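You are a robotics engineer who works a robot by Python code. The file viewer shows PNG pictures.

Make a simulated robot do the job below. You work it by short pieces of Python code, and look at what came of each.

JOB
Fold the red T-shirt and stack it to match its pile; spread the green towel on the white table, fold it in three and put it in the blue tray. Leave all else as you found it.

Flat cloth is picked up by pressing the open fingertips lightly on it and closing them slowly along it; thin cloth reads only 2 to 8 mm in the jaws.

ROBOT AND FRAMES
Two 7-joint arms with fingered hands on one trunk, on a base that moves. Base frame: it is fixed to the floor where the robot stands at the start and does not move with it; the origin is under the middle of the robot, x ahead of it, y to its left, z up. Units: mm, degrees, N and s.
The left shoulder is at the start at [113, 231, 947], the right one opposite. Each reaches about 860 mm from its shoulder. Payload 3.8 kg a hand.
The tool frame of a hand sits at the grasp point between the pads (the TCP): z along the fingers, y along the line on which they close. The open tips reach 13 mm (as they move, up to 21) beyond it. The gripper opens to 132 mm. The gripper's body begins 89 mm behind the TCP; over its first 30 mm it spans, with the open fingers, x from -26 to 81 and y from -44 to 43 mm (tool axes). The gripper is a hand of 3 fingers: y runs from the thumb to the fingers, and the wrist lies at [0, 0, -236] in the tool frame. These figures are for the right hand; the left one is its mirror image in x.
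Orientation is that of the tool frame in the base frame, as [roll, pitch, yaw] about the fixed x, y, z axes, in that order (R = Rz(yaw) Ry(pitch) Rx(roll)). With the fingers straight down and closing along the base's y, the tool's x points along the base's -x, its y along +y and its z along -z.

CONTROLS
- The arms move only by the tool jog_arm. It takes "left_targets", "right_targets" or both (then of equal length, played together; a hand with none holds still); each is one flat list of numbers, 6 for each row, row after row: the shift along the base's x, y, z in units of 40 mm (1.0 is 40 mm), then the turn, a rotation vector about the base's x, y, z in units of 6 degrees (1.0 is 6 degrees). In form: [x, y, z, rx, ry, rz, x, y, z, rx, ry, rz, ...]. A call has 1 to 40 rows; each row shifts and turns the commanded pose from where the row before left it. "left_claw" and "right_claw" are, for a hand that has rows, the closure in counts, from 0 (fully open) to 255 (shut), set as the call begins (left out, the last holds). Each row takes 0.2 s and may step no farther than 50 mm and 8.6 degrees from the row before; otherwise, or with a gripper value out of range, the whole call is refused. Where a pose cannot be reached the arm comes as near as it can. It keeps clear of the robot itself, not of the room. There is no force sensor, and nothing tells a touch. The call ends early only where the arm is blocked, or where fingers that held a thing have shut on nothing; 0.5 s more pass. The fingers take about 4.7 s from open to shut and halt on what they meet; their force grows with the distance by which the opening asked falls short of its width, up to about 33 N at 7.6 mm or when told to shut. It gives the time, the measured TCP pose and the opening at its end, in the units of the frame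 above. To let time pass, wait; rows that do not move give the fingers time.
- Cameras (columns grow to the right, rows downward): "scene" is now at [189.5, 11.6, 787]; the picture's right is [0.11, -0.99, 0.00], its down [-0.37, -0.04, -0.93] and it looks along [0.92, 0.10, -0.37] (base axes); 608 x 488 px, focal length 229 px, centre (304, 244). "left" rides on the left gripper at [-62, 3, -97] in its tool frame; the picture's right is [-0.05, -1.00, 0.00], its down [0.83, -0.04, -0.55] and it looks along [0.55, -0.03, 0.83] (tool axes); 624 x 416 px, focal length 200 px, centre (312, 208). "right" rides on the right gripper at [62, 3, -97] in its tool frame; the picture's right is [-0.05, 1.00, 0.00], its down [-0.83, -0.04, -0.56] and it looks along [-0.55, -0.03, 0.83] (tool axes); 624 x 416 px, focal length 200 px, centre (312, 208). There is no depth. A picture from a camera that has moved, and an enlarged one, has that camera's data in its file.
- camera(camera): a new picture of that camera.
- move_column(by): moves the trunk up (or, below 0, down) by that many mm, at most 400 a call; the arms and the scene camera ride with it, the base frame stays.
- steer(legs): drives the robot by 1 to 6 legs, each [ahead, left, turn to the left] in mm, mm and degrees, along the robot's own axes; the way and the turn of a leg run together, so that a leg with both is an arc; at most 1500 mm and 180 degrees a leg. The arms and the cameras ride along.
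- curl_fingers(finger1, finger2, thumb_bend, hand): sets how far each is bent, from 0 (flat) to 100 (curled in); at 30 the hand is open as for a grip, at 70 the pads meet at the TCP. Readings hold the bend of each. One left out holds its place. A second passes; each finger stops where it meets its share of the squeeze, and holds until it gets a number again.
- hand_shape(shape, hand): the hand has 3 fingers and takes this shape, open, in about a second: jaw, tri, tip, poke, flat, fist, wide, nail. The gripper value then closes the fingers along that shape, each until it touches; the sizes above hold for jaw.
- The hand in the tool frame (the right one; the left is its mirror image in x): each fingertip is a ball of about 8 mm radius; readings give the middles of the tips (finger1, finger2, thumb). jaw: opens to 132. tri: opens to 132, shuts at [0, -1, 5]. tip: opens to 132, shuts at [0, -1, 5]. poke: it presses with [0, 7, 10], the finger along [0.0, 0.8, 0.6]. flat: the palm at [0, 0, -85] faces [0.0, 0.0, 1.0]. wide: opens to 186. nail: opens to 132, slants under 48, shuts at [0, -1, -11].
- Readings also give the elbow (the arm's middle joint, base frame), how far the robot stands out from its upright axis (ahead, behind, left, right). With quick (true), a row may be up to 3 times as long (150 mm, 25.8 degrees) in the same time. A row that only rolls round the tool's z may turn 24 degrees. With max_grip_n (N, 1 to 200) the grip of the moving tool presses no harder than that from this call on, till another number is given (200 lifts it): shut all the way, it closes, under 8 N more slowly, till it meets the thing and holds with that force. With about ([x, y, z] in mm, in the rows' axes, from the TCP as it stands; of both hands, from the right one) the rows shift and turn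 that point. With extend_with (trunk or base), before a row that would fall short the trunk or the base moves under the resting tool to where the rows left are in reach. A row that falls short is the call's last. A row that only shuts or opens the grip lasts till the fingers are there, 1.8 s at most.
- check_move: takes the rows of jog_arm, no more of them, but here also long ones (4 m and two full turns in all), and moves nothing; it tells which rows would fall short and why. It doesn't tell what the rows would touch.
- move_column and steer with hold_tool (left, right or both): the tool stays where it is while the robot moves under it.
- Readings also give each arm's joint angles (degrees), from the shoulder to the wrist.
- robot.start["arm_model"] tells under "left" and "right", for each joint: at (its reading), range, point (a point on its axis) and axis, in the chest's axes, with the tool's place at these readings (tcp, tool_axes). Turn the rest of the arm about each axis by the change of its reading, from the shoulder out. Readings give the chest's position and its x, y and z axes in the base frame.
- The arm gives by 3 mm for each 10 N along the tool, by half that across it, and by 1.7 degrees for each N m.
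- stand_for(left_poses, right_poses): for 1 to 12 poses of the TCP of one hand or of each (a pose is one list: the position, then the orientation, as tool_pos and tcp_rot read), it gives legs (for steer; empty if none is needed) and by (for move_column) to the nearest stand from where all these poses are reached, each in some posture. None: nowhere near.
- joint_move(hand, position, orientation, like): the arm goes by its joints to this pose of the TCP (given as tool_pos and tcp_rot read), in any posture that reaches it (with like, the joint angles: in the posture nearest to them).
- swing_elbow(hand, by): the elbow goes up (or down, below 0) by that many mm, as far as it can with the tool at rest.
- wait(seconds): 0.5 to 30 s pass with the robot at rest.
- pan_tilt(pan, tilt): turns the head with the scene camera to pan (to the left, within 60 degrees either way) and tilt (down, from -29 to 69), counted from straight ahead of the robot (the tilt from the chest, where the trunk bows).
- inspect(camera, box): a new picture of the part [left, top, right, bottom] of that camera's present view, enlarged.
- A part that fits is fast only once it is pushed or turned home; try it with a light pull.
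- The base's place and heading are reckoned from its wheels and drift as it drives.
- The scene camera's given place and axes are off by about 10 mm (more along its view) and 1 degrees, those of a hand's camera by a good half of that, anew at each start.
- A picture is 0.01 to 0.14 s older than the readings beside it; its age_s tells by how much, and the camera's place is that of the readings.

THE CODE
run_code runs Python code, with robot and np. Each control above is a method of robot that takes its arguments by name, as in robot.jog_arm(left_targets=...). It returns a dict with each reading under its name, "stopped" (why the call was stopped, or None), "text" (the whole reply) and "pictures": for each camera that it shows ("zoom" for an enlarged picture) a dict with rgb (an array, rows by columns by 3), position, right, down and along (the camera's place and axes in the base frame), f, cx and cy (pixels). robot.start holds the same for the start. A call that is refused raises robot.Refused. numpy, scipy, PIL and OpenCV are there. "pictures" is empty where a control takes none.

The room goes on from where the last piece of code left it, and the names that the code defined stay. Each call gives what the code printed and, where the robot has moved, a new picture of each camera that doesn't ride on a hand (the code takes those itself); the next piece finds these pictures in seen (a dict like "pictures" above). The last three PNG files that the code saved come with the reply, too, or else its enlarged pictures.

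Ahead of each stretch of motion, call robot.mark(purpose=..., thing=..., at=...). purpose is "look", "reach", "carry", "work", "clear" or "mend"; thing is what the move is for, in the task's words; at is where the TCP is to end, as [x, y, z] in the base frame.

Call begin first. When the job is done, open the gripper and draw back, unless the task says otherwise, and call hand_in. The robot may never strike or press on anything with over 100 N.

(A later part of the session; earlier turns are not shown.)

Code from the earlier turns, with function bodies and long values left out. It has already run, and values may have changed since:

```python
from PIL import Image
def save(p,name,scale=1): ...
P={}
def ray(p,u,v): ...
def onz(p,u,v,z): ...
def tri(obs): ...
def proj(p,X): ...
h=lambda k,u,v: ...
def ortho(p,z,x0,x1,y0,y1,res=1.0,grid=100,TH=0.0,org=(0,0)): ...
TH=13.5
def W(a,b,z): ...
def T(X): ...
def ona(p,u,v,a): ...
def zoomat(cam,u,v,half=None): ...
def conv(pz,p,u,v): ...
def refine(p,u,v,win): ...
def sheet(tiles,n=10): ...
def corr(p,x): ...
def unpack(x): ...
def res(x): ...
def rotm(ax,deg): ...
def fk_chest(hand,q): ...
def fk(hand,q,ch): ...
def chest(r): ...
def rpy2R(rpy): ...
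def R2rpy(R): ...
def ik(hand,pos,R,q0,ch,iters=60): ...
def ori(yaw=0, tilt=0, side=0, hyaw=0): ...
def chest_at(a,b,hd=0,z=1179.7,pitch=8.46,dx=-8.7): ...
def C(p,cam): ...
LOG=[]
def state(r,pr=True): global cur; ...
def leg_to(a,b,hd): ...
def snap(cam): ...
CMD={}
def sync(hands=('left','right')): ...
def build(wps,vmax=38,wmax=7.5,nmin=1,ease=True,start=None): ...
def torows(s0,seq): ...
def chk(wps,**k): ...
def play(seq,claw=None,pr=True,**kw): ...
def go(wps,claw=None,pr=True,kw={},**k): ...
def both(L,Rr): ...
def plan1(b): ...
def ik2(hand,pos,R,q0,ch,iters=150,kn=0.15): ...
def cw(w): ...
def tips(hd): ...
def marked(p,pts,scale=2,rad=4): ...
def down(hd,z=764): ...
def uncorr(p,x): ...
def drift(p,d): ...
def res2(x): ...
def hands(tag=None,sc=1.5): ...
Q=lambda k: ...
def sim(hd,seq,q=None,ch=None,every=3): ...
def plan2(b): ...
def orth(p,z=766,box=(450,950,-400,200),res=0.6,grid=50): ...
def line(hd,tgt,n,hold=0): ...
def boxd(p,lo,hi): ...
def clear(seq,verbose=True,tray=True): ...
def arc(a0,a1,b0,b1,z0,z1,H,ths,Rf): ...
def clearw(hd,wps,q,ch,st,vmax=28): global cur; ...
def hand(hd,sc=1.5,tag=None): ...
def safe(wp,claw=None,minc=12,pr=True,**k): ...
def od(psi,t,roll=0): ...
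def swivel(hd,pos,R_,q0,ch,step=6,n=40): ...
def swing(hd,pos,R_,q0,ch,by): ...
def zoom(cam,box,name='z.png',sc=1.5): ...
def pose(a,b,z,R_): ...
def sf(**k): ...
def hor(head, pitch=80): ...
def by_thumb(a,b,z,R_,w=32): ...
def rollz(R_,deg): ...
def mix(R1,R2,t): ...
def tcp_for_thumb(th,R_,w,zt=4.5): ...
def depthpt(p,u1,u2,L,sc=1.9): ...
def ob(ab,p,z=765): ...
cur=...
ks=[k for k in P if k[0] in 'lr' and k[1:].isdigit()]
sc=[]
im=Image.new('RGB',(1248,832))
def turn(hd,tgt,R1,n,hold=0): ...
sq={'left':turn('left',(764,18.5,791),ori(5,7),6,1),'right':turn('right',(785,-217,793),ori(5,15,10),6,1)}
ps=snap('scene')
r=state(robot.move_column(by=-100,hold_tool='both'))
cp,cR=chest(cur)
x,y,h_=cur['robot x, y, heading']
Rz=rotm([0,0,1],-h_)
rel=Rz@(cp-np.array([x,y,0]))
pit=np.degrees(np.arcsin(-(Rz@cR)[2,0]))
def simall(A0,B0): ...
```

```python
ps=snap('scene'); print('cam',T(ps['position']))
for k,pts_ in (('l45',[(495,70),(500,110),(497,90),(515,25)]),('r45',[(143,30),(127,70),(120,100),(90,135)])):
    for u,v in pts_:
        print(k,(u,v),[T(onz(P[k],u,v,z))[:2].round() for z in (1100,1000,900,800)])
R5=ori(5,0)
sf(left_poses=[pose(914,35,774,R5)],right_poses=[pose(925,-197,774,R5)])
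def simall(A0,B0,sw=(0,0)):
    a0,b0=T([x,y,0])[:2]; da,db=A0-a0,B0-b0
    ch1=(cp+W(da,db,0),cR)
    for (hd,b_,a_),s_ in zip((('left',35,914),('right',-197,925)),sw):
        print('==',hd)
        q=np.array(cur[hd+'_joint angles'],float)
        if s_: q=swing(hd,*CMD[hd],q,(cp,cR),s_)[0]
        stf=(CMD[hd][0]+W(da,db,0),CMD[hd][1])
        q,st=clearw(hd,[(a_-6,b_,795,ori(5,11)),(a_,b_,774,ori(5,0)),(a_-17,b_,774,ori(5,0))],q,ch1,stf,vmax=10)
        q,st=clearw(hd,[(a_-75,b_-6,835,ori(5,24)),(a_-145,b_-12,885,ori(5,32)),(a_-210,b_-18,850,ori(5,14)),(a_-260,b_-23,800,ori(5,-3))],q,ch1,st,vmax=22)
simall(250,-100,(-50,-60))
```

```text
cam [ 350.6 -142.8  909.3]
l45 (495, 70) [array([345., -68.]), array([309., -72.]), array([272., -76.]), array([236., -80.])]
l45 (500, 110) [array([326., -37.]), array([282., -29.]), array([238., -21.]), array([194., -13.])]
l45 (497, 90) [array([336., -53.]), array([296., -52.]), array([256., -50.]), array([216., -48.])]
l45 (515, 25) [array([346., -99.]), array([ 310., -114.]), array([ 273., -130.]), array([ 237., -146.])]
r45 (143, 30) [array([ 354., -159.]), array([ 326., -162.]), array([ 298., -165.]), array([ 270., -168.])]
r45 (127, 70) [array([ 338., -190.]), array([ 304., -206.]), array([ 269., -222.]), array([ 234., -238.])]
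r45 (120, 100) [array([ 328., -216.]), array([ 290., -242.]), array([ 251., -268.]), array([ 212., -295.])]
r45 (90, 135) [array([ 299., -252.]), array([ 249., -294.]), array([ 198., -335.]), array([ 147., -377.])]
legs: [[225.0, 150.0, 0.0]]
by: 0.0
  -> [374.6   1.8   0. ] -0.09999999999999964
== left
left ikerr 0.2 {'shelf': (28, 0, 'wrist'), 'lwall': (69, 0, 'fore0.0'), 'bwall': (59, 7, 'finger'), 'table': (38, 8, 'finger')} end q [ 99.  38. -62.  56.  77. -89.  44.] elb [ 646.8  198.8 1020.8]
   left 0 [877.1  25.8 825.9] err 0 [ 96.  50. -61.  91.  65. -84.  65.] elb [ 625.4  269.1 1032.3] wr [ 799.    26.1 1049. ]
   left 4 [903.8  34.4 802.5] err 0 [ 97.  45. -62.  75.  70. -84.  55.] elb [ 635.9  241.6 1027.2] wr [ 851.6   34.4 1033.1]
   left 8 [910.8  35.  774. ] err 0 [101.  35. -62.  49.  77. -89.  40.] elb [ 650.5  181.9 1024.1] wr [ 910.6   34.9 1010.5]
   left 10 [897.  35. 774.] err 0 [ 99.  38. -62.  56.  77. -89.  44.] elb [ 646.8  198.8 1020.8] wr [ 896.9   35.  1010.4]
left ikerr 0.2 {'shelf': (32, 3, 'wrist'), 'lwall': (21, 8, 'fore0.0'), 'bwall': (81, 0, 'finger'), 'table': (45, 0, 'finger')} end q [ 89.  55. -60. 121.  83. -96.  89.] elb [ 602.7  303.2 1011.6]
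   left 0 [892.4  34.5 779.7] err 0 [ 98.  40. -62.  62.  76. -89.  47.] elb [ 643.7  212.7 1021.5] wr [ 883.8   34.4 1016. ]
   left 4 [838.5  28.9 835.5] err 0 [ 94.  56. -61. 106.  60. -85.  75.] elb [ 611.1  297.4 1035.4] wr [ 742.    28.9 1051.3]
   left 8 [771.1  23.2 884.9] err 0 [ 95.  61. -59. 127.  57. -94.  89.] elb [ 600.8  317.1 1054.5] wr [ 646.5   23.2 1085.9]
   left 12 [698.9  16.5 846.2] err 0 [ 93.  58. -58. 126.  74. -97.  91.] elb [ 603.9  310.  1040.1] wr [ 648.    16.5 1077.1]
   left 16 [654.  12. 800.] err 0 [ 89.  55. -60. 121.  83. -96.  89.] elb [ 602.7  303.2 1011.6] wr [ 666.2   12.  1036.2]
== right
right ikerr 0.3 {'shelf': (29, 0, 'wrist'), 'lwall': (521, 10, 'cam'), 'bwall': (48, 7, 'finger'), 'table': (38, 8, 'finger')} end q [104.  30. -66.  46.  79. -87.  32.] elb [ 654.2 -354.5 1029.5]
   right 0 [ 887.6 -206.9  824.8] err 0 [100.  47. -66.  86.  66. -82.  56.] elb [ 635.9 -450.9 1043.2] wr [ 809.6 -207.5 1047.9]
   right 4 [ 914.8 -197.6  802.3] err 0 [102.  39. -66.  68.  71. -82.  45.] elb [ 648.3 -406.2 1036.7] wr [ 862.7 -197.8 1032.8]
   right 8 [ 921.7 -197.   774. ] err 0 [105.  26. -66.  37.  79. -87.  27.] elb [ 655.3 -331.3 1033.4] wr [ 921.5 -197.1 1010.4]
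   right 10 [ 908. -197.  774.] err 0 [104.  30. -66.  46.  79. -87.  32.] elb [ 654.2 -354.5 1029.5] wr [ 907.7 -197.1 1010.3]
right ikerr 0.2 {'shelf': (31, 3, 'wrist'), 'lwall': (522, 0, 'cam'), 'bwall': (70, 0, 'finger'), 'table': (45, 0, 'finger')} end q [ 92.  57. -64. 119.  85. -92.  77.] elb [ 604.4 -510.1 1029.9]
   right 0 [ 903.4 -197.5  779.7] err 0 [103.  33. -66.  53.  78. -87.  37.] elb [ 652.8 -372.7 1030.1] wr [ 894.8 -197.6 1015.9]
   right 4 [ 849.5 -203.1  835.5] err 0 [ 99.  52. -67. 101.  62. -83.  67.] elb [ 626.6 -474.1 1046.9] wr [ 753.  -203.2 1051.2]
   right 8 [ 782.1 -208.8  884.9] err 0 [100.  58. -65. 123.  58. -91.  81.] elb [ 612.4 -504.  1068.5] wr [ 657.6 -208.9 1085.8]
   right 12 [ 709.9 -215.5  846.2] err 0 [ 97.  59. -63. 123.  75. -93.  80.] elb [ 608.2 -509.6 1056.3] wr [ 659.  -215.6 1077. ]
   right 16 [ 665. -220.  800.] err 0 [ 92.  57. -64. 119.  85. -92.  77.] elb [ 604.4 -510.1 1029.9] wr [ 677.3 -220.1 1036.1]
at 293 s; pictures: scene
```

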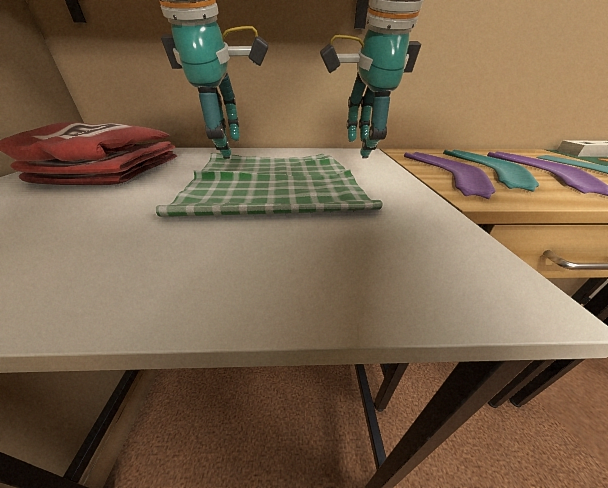

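```python
r=state(robot.swing_elbow(hand='right',by=-60),False)
r=state(robot.steer(legs=[leg_to(255,-105,0)])); sync()
print([l for l in r['text'].split('\n') if not any(l.startswith(x_) for x_ in ('time','left_','right_','trunk travel','robot x','stands out','chest','head'))])
clear({hd:[CMD[hd]] for hd in CMD})
ps=snap('scene'); P['s54']=ps
pl=snap('left');pr_=snap('right'); P['l54']=pl;P['r54']=pr_
a=orth(pl,765,box=(820,980,-50,100),res=0.22,grid=20); b=orth(pr_,765,box=(820,980,-280,-130),res=0.22,grid=20)
im=Image.new('RGB',(a.width+b.width,a.height)); im.paste(a,(0,0)); im.paste(b,(a.width,0)); im.save('o.png')
hands(None,1.3)
```

```text
t 295.7 stopped None base [267.0, -44.7, 13.5] baseT [ 249.2 -105.8] trunk [-376.0, 105.0] out [680.0, 280.0, 440.0, 420.0]
  left [877.   20.5 826. ] z [ 0.34 -0.   -0.94] y [0.94 0.09 0.34] w 32.4 q [107.  54. -78.  93.  72. -75.  70.] elb [ 631.   268.  1081.9]
  right [ 888.2 -211.8  825.5] z [ 0.34  0.   -0.94] y [0.94 0.09 0.34] w 32.4 q [100.  48. -66.  88.  66. -82.  57.] elb [ 637.5 -459.4 1042.1]
[]
left ikerr 0.0 {'shelf': (26, 0, 'fore0.8'), 'lwall': (70, 0, 'fore0.0'), 'bwall': (114, 0, 'finger'), 'table': (80, 0, 'finger')} end q [107.  54. -78.  93.  72. -75.  70.] elb [ 631.8  268.1 1081.3]
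right ikerr 0.0 {'shelf': (30, 0, 'wrist'), 'lwall': (536, 0, 'cam'), 'bwall': (103, 0, 'finger'), 'table': (79, 0, 'finger')} end q [100.  48. -66.  88.  66. -82.  57.] elb [ 638.1 -458.9 1041.6]
at 296 s; pictures: scene, o.png, h.png
```

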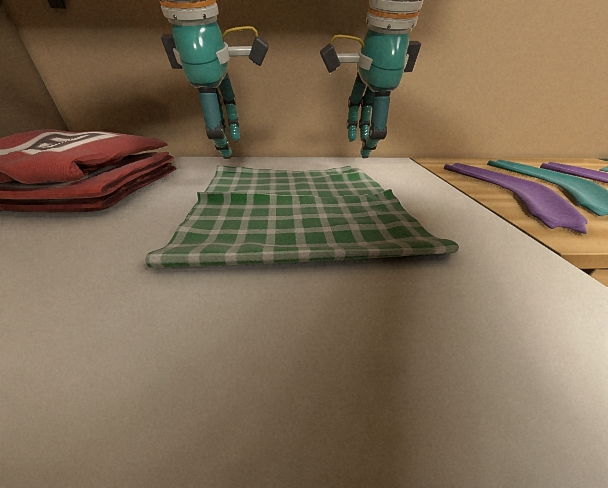

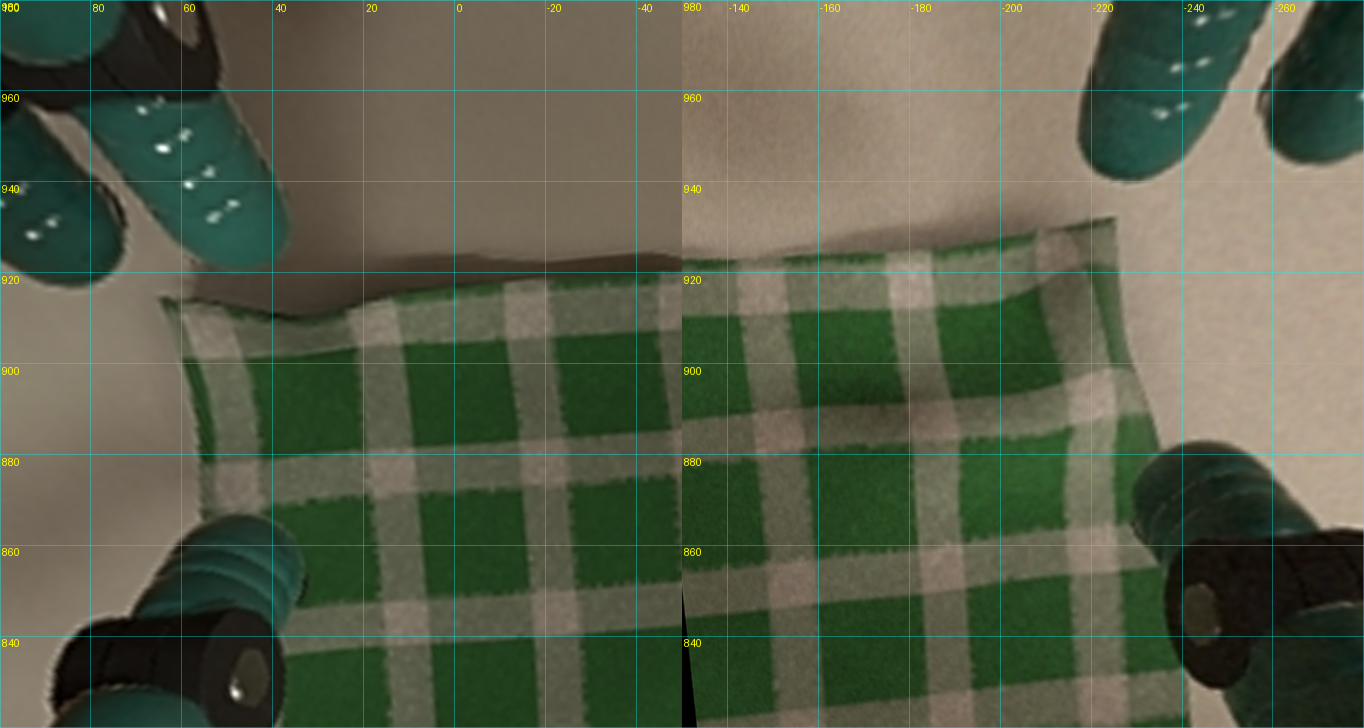

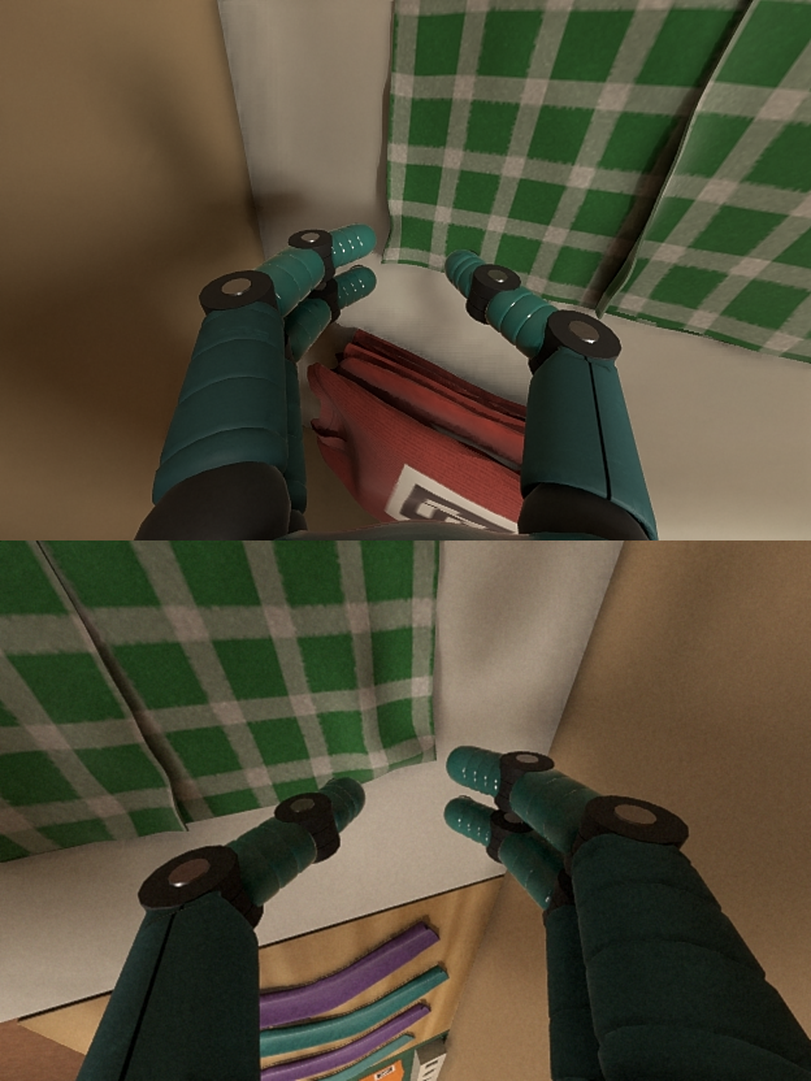

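```python
R5=ori(5,0)
r=safe({'left':[(899,31,797,ori(5,11)),(905,32,779,ori(5,1)),(905,32,774,R5)],'right':[(913,-202,797,ori(5,11)),(920,-201,779,ori(5,1)),(920,-201,774,R5)]},vmax=14)
if r is not None:
    play({'left':line('left',(889,30.6,773.5),6,hold=3),'right':line('right',(904,-202.4,773.5),6,hold=3)},claw={'left':255,'right':255},max_grip_n=12)
    print(cur['left_fingertips'],cur['right_fingertips'])
    robot.mark(purpose='work',thing='green towel',at=W(655,10,797).tolist())
    safe({'left':[(866,28.6,803,ori(5,13))],'right':[(882,-204.4,803,ori(5,13))]},vmax=14,ease=False)
    hands('55',1.3)
    pz=zoom('scene',[130,110,480,300],'z.png',1.9)
```

```text
left ikerr 0.1 {'shelf': (26, 0, 'fore0.8'), 'lwall': (72, 0, 'fore0.0'), 'bwall': (66, 6, 'finger'), 'table': (38, 6, 'finger')} end q [106.  39. -77.  55.  89. -82.  43.] elb [ 655.4  192.2 1050. ]
right ikerr 0.2 {'shelf': (31, 0, 'wrist'), 'lwall': (525, 6, 'cam'), 'bwall': (51, 6, 'finger'), 'table': (38, 6, 'finger')} end q [105.  28. -66.  41.  79. -87.  30.] elb [ 658.9 -346.  1031. ]
7 rows: every row is in reach
left fingertips at the last pose, as now bent (base frame): [[899.0, 238.0, 769.0], [891.0, 261.0, 769.0], [848.0, 234.0, 770.0]]
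right fingertips at the last pose, as now bent (base frame): [[960.0, 38.0, 769.0], [967.0, 15.0, 769.0], [917.0, 11.0, 770.0]]
t 297.5 stopped None base [267.4, -44.6, 13.5] baseT [ 249.6 -105.8] trunk [-376.0, 105.0] out [730.0, 280.0, 370.0, 320.0]
  left [904.1  31.7 774.9] z [-0.  0. -1.] y [1.   0.09 0.  ] w 32.7 q [105.  39. -76.  55.  88. -83.  44.] elb [ 655.1  192.4 1047.9]
  right [ 919.8 -200.4  775.6] z [ 0.    0.01 -1.  ] y [1.   0.09 0.  ] w 32.4 q [104.  28. -65.  41.  78. -87.  30.] elb [ 658.5 -346.3 1029.9]
  err {'left': (array([-0.9, -0.3,  0.9]), 0.1), 'right': (array([-0.2,  0.6,  1.6]), 0.4)}
  NOTE ["left joints allow a turn about the tool's z of: [210.0, -130.0]", "right joints allow a turn about the tool's z of: [140.0, -200.0]"]
t 299.8 stopped None base [267.4, -44.5, 13.5] baseT [ 249.6 -105.7] trunk [-376.0, 105.0] out [700.0, 280.0, 380.0, 340.0]
  left [888.4  31.2 775.9] z [ 0.  0. -1.] y [1.   0.09 0.  ] w 0.0 q [105.  42. -76.  62.  88. -83.  48.] elb [ 651.6  208.6 1049. ]
  right [ 903.5 -202.   776.3] z [ 0.  0. -1.] y [1.   0.09 0.  ] w 0.0 q [102.  32. -64.  51.  78. -88.  35.] elb [ 656.6 -370.5 1026.1]
  err {'left': (array([-0.6,  0.6,  2.4]), 0.1), 'right': (array([-0.5,  0.4,  2.8]), 0.3)}
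  NOTE ["left joints allow a turn about the tool's z of: [220.0, -120.0]", "right joints allow a turn about the tool's z of: [140.0, -200.0]"]
[[-12.2, 3.6, 5.1], [12.4, 3.1, 5.8], [0.2, -9.3, 3.4]] [[11.8, 5.8, 6.3], [-12.5, 6.8, 6.1], [0.1, -9.2, 5.7]]
left ikerr 0.0 {'shelf': (37, 1, 'fore0.6'), 'lwall': (74, 2, 'fore0.0'), 'bwall': (94, 0, 'finger'), 'table': (51, 0, 'finger')} end q [105.  53. -77.  88.  78. -76.  65.] elb [ 632.3  264.3 1069.4]
right ikerr 0.1 {'shelf': (44, 2, 'wrist'), 'lwall': (527, 0, 'cam'), 'bwall': (78, 0, 'finger'), 'table': (51, 0, 'finger')} end q [ 99.  44. -65.  80.  70. -84.  53.] elb [ 642.9 -438.7 1030.5]
3 rows: every row is in reach
left fingertips at the last pose, as now bent (base frame): [[844.0, 220.0, 799.0], [835.0, 243.0, 798.0], [829.0, 228.0, 797.0]]
right fingertips at the last pose, as now bent (base frame): [[908.0, 21.0, 798.0], [915.0, -2.0, 799.0], [898.0, 5.0, 796.0]]
t 300.9 stopped None base [267.4, -44.5, 13.5] baseT [ 249.6 -105.7] trunk [-376.0, 105.0] out [670.0, 280.0, 440.0, 400.0]
  left [865.8  28.8 802.9] z [ 0.23  0.   -0.97] y [0.97 0.09 0.23] w 0.0 q [105.  53. -78.  89.  78. -76.  66.] elb [ 633.   264.5 1072.8]
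  right [ 881.6 -204.   802.9] z [ 0.23  0.   -0.97] y [0.97 0.09 0.23] w 0.0 q [100.  44. -66.  81.  70. -84.  53.] elb [ 642.9 -441.3 1032. ]
  err {'left': (array([-0.2,  0.2, -0.1]), 0.4), 'right': (array([-0.4,  0.4, -0.1]), 0.4)}
  NOTE ["left joints allow a turn about the tool's z of: [230.0, -110.0]", "right joints allow a turn about the tool's z of: [190.0, -220.0]"]
at 301 s; pictures: scene, h.png, z.png
```

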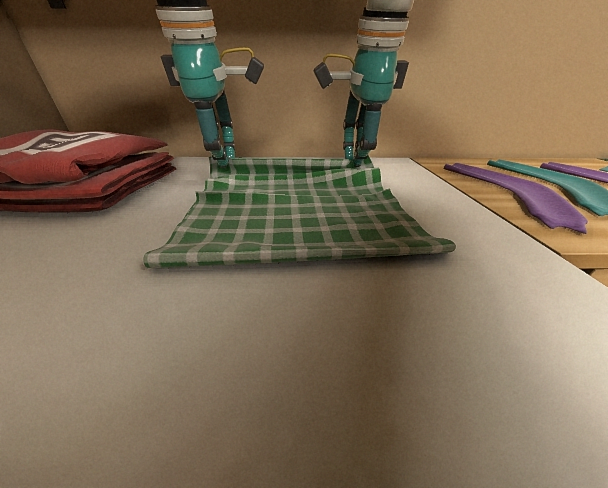

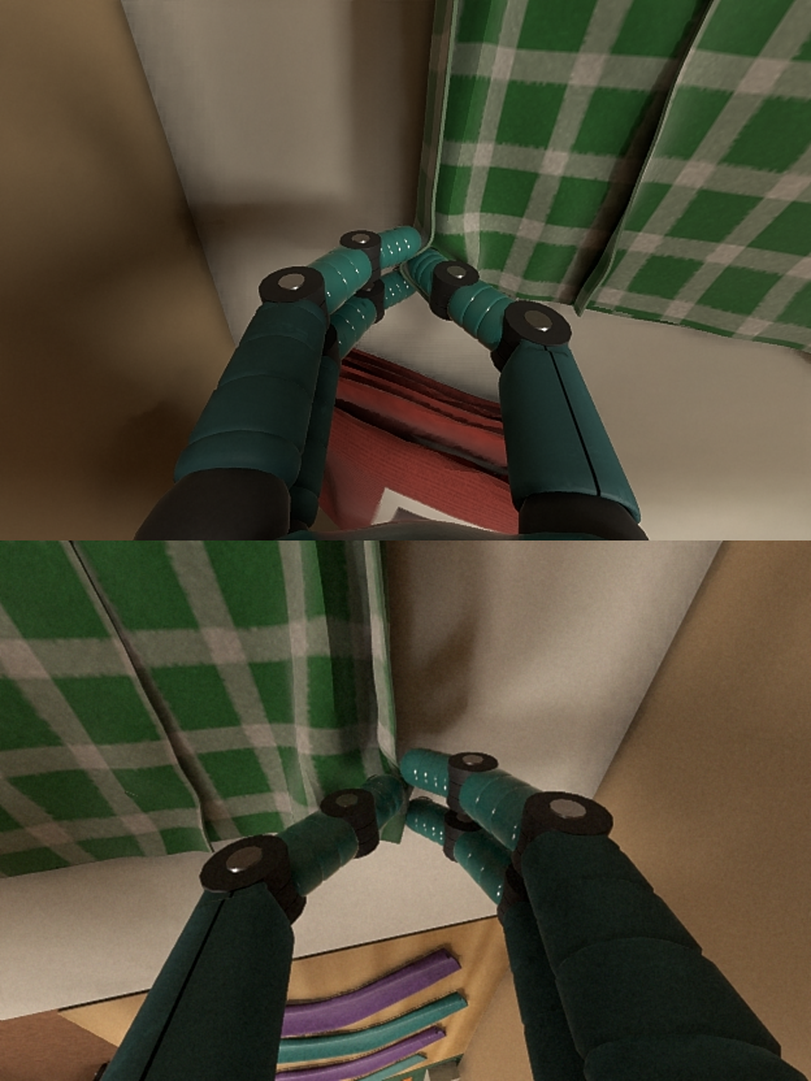

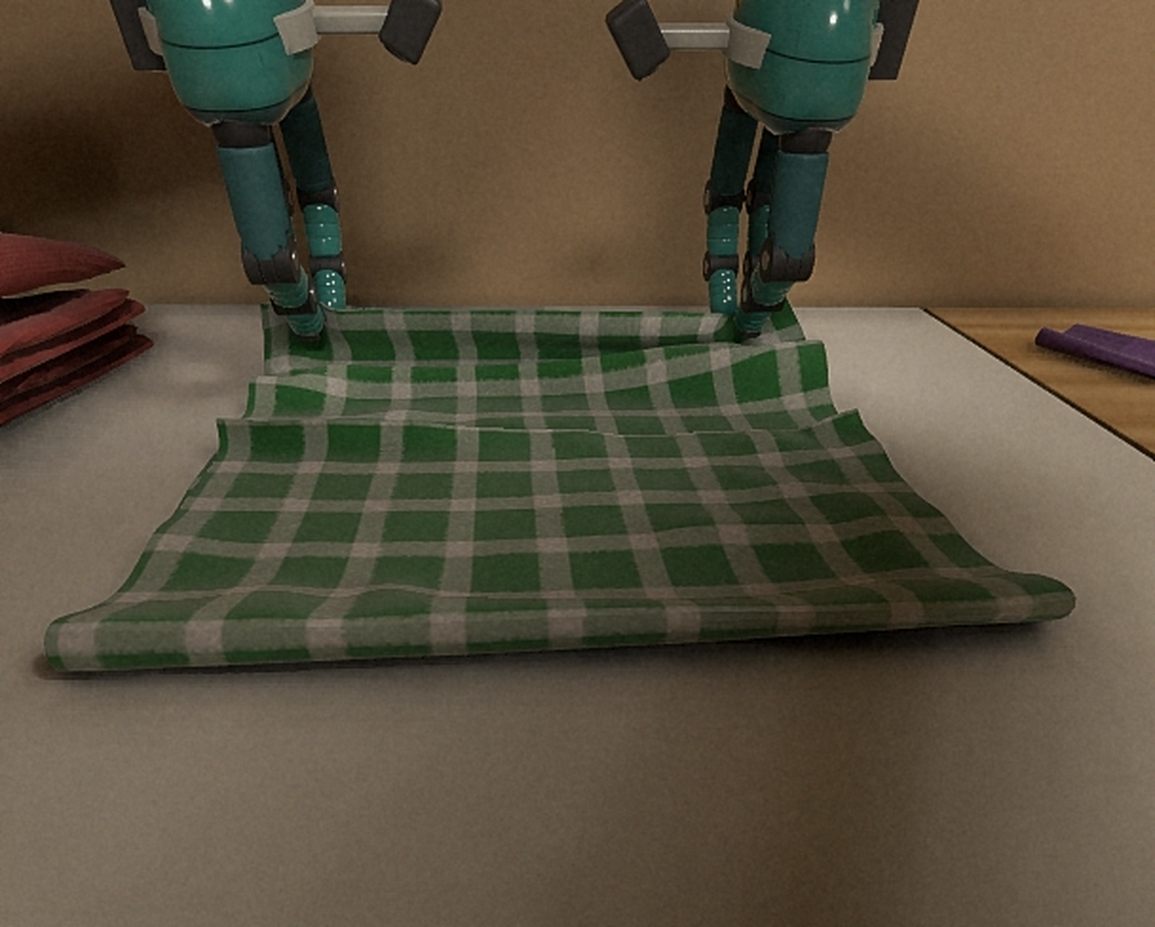

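```python
pth=[(828,856,28),(775,895,33),(715,858,16),(672,808,0)]
wp={'left':[(a,29+(a-866)*0.0875,z,ori(5,t)) for a,z,t in pth],'right':[(a+17,-205+(a-866)*0.0875,z,ori(5,t)) for a,z,t in pth]}
safe(wp,vmax=22)
ps=snap('scene'); P['s56']=ps
pl=snap('left');pr_=snap('right'); P['l56']=pl;P['r56']=pr_
a=orth(pl,772,box=(590,820,-100,80),res=0.28,grid=20); b=orth(pr_,772,box=(590,820,-290,-110),res=0.28,grid=20)
im=Image.new('RGB',(a.width+b.width,a.height)); im.paste(a,(0,0)); im.paste(b,(a.width,0)); im.save('o.png')
hands(None,1.3)
pz=zoom('scene',[120,110,490,300],'z.png',1.9)
```

```text
left ikerr 0.2 {'shelf': (29, 2, 'wrist'), 'lwall': (23, 6, 'fore0.0'), 'bwall': (123, 0, 'finger'), 'table': (69, 0, 'finger')} end q [104.  61. -77. 122.  87. -83.  89.] elb [ 612.8  302.7 1082.8]
right ikerr 0.2 {'shelf': (23, 2, 'wrist'), 'lwall': (529, 0, 'cam'), 'bwall': (107, 0, 'finger'), 'table': (69, 0, 'finger')} end q [ 94.  57. -63. 118.  83. -93.  76.] elb [ 611.1 -510.6 1032.5]
15 rows: every row is in reach
left fingertips at the last pose, as now bent (base frame): [[657.0, 158.0, 803.0], [649.0, 181.0, 802.0], [644.0, 167.0, 804.0]]
right fingertips at the last pose, as now bent (base frame): [[723.0, -42.0, 802.0], [731.0, -64.0, 802.0], [713.0, -58.0, 803.0]]
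t 304.6 stopped None base [267.4, -44.5, 13.5] baseT [ 249.6 -105.7] trunk [-376.0, 105.0] out [490.0, 280.0, 470.0, 470.0]
  left [671.5  12.6 808.5] z [-0.  0. -1.] y [ 1.    0.09 -0.  ] w 0.0 q [104.  61. -77. 122.  87. -83.  89.] elb [ 612.6  302.3 1081.9]
  right [ 688.4 -221.4  808.2] z [-0. -0. -1.] y [ 1.    0.09 -0.  ] w 0.0 q [ 93.  57. -63. 118.  83. -93.  76.] elb [ 610.7 -509.6 1032. ]
  err {'left': (array([-0.5,  0.6,  0.5]), 0.2), 'right': (array([-0.6,  0.5,  0.2]), 0.0)}
  NOTE ["left joints allow a turn about the tool's z of: [260.0, -80.0]", "right joints allow a turn about the tool's z of: [100.0, -240.0]"]
at 305 s; pictures: scene, o.png, h.png, z.png
```

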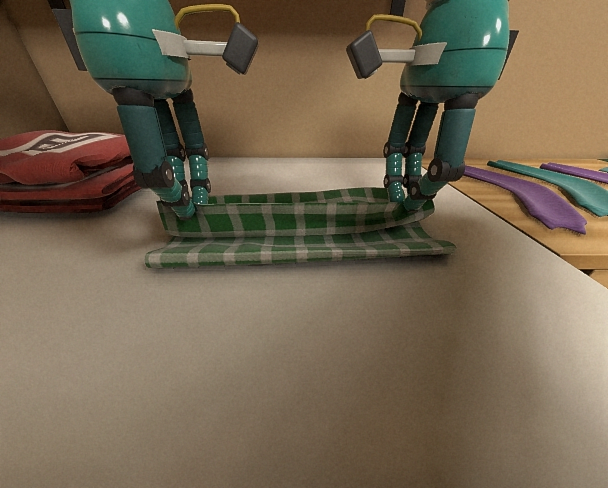

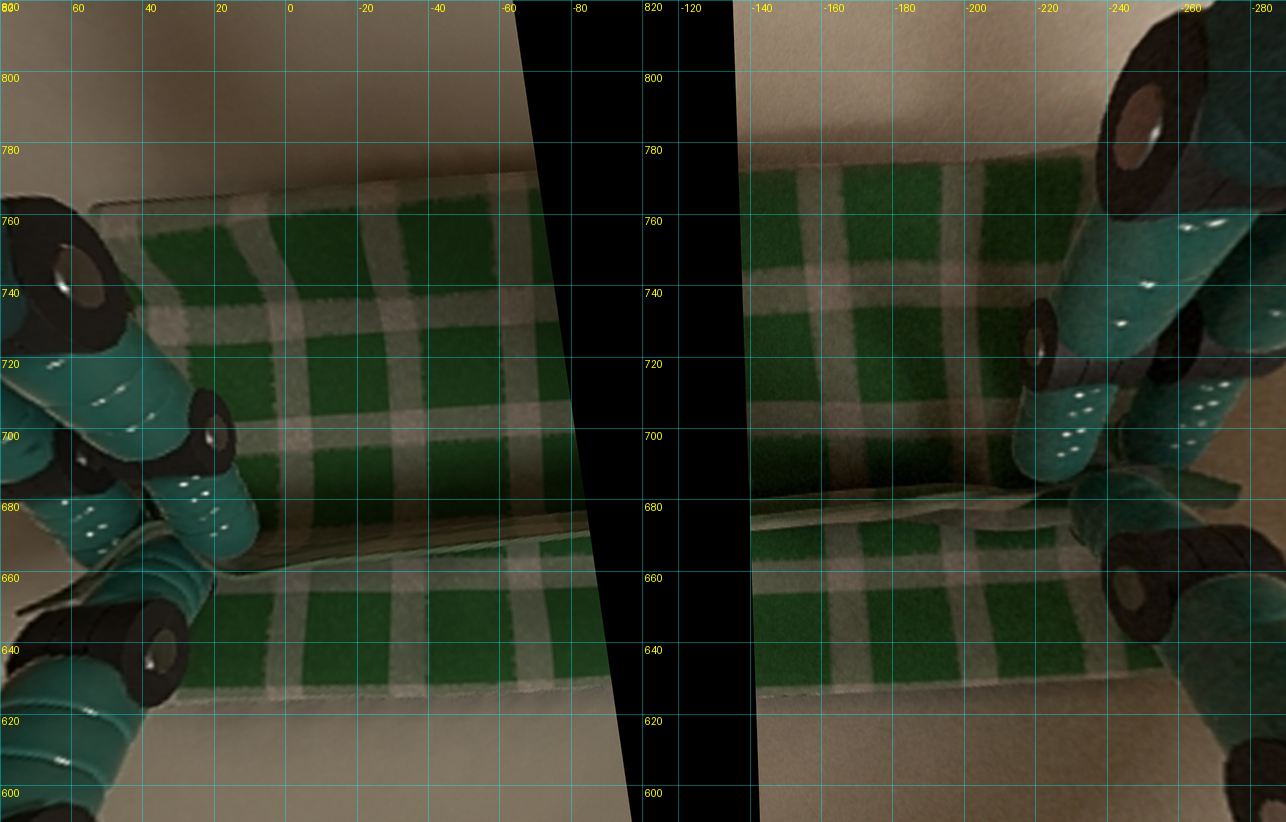

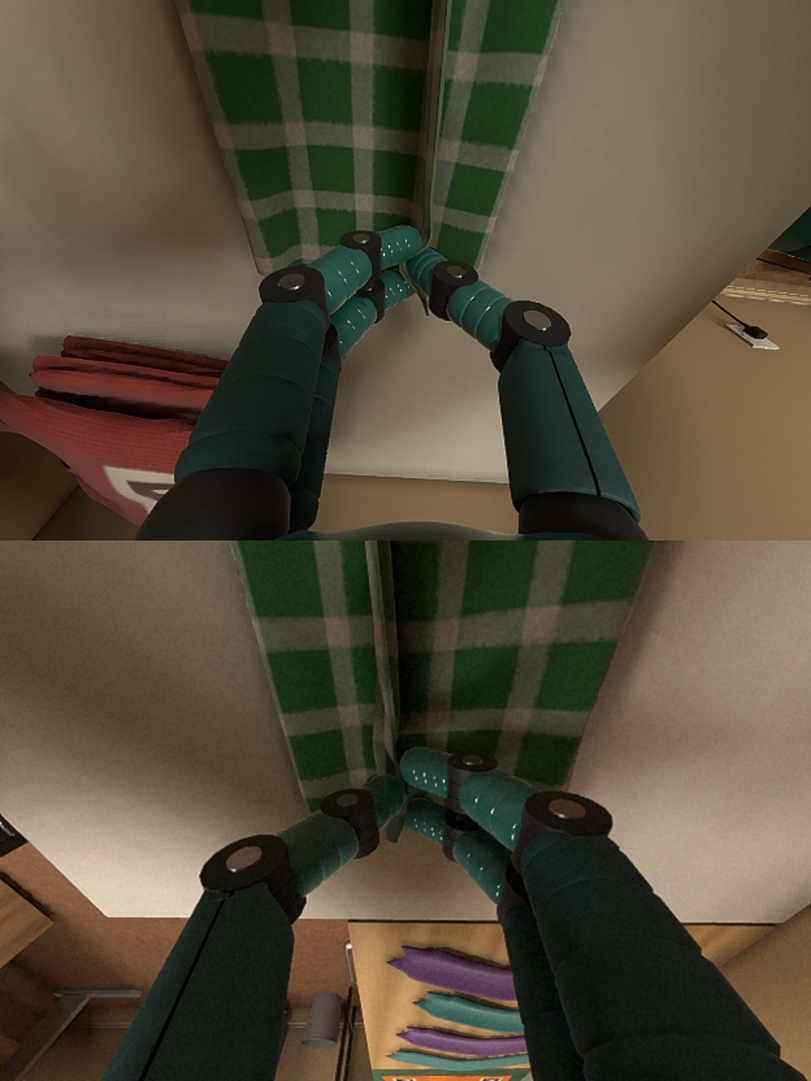

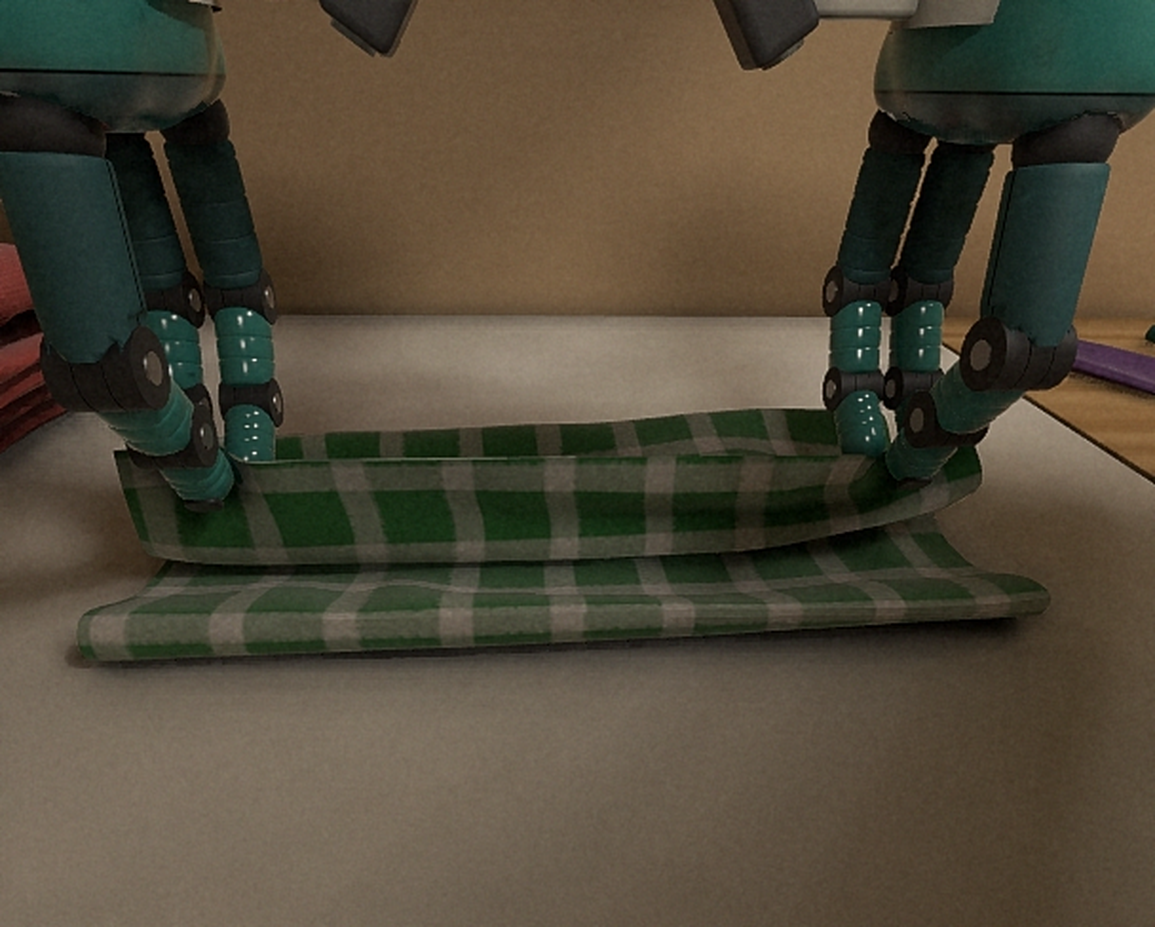

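```python
Rm=ori(5,-6)
r=safe({'left':[(655,10.7,797,Rm)],'right':[(669,-223,797,Rm)]},vmax=10,ease=False,pr=False)
robot.mark(purpose='clear',thing='green towel',at=W(628,-8,835).tolist())
play({'left':line('left',(633,8.8,798),6,1),'right':line('right',(646,-225,798),6,1)},claw={'left':cw(34),'right':cw(34)},max_grip_n=12,pr=False)
safe({'left':[(629,6,818,ori(4,-2)),(632,-6,838,ori(3,0))],'right':[(641,-222,818,ori(4,-2)),(640,-204,838,ori(3,0))]},vmax=20)
ps=snap('scene'); P['s57']=ps
pl=snap('left');pr_=snap('right'); P['l57']=pl;P['r57']=pr_
a=orth(pl,775,box=(590,820,-110,80),res=0.28,grid=20); b=orth(pr_,775,box=(590,820,-290,-100),res=0.28,grid=20)
im=Image.new('RGB',(a.width+b.width,a.height)); im.paste(a,(0,0)); im.paste(b,(a.width,0)); im.save('o.png')
hands(None,1.3)
pz=zoom('scene',[120,110,490,300],'z.png',1.9); P['z57']=pz
```

```text
left ikerr 0.1 {'shelf': (91, 0, 'wrist'), 'lwall': (36, 0, 'fore0.0'), 'bwall': (303, 0, 'finger'), 'table': (56, 2, 'finger')} end q [102.  60. -77. 120.  91. -83.  87.] elb [ 614.3  299.8 1072.5]
right ikerr 0.1 {'shelf': (79, 0, 'wrist'), 'lwall': (546, 0, 'cam'), 'bwall': (287, 0, 'finger'), 'table': (56, 2, 'finger')} end q [ 92.  56. -63. 116.  87. -94.  75.] elb [ 609.8 -510.  1024.1]
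3 rows: every row is in reach
left fingertips at the last pose, as now bent (base frame): [[640.0, 153.0, 792.0], [632.0, 175.0, 791.0], [627.0, 161.0, 794.0]]
right fingertips at the last pose, as now bent (base frame): [[703.0, -48.0, 790.0], [711.0, -70.0, 790.0], [693.0, -64.0, 793.0]]
  NOTE ["left joints allow a turn about the tool's z of: [260.0, -80.0]", "right joints allow a turn about the tool's z of: [100.0, -240.0]"]
  NOTE ["left joints allow a turn about the tool's z of: [260.0, -80.0]", "right joints allow a turn about the tool's z of: [90.0, -250.0]"]
left ikerr 0.3 {'shelf': (101, 4, 'fore0.0'), 'lwall': (35, 1, 'fore0.0'), 'bwall': (333, 0, 'wrist'), 'table': (63, 0, 'finger')} end q [107.  60. -74. 129.  90. -86.  96.] elb [ 618.7  292.1 1094.6]
right ikerr 0.3 {'shelf': (99, 0, 'wrist'), 'lwall': (528, 4, 'cam'), 'bwall': (320, 0, 'wrist'), 'table': (63, 0, 'finger')} end q [ 96.  55. -61. 127.  87. -97.  89.] elb [ 618.2 -500.6 1042.3]
5 rows: every row is in reach
left fingertips at the last pose, as now bent (base frame): [[643.0, 137.0, 833.0], [636.0, 160.0, 832.0], [590.0, 134.0, 834.0]]
right fingertips at the last pose, as now bent (base frame): [[690.0, -30.0, 833.0], [697.0, -53.0, 833.0], [644.0, -57.0, 834.0]]
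t 308.8 stopped None base [267.4, -44.5, 13.5] baseT [ 249.6 -105.7] trunk [-376.0, 105.0] out [450.0, 280.0, 460.0, 460.0]
  left [632.5  -6.  838.2] z [ 0.  0. -1.] y [1.   0.05 0.  ] w 33.9 q [107.  59. -74. 129.  90. -87.  96.] elb [ 619.2  291.5 1092.9]
  right [ 639.9 -203.9  837.9] z [-0.  0. -1.] y [ 1.    0.05 -0.  ] w 35.4 q [ 96.  55. -61. 126.  87. -97.  88.] elb [ 617.9 -501.1 1041.2]
  err {'left': (array([ 0.5, -0. ,  0.2]), 0.3), 'right': (array([-0.1,  0.1, -0.1]), 0.2)}
  NOTE ["left joints allow a turn about the tool's z of: [260.0, -70.0]", "right joints allow a turn about the tool's z of: [80.0, -260.0]"]
at 309 s; pictures: scene, o.png, h.png, z.png
```

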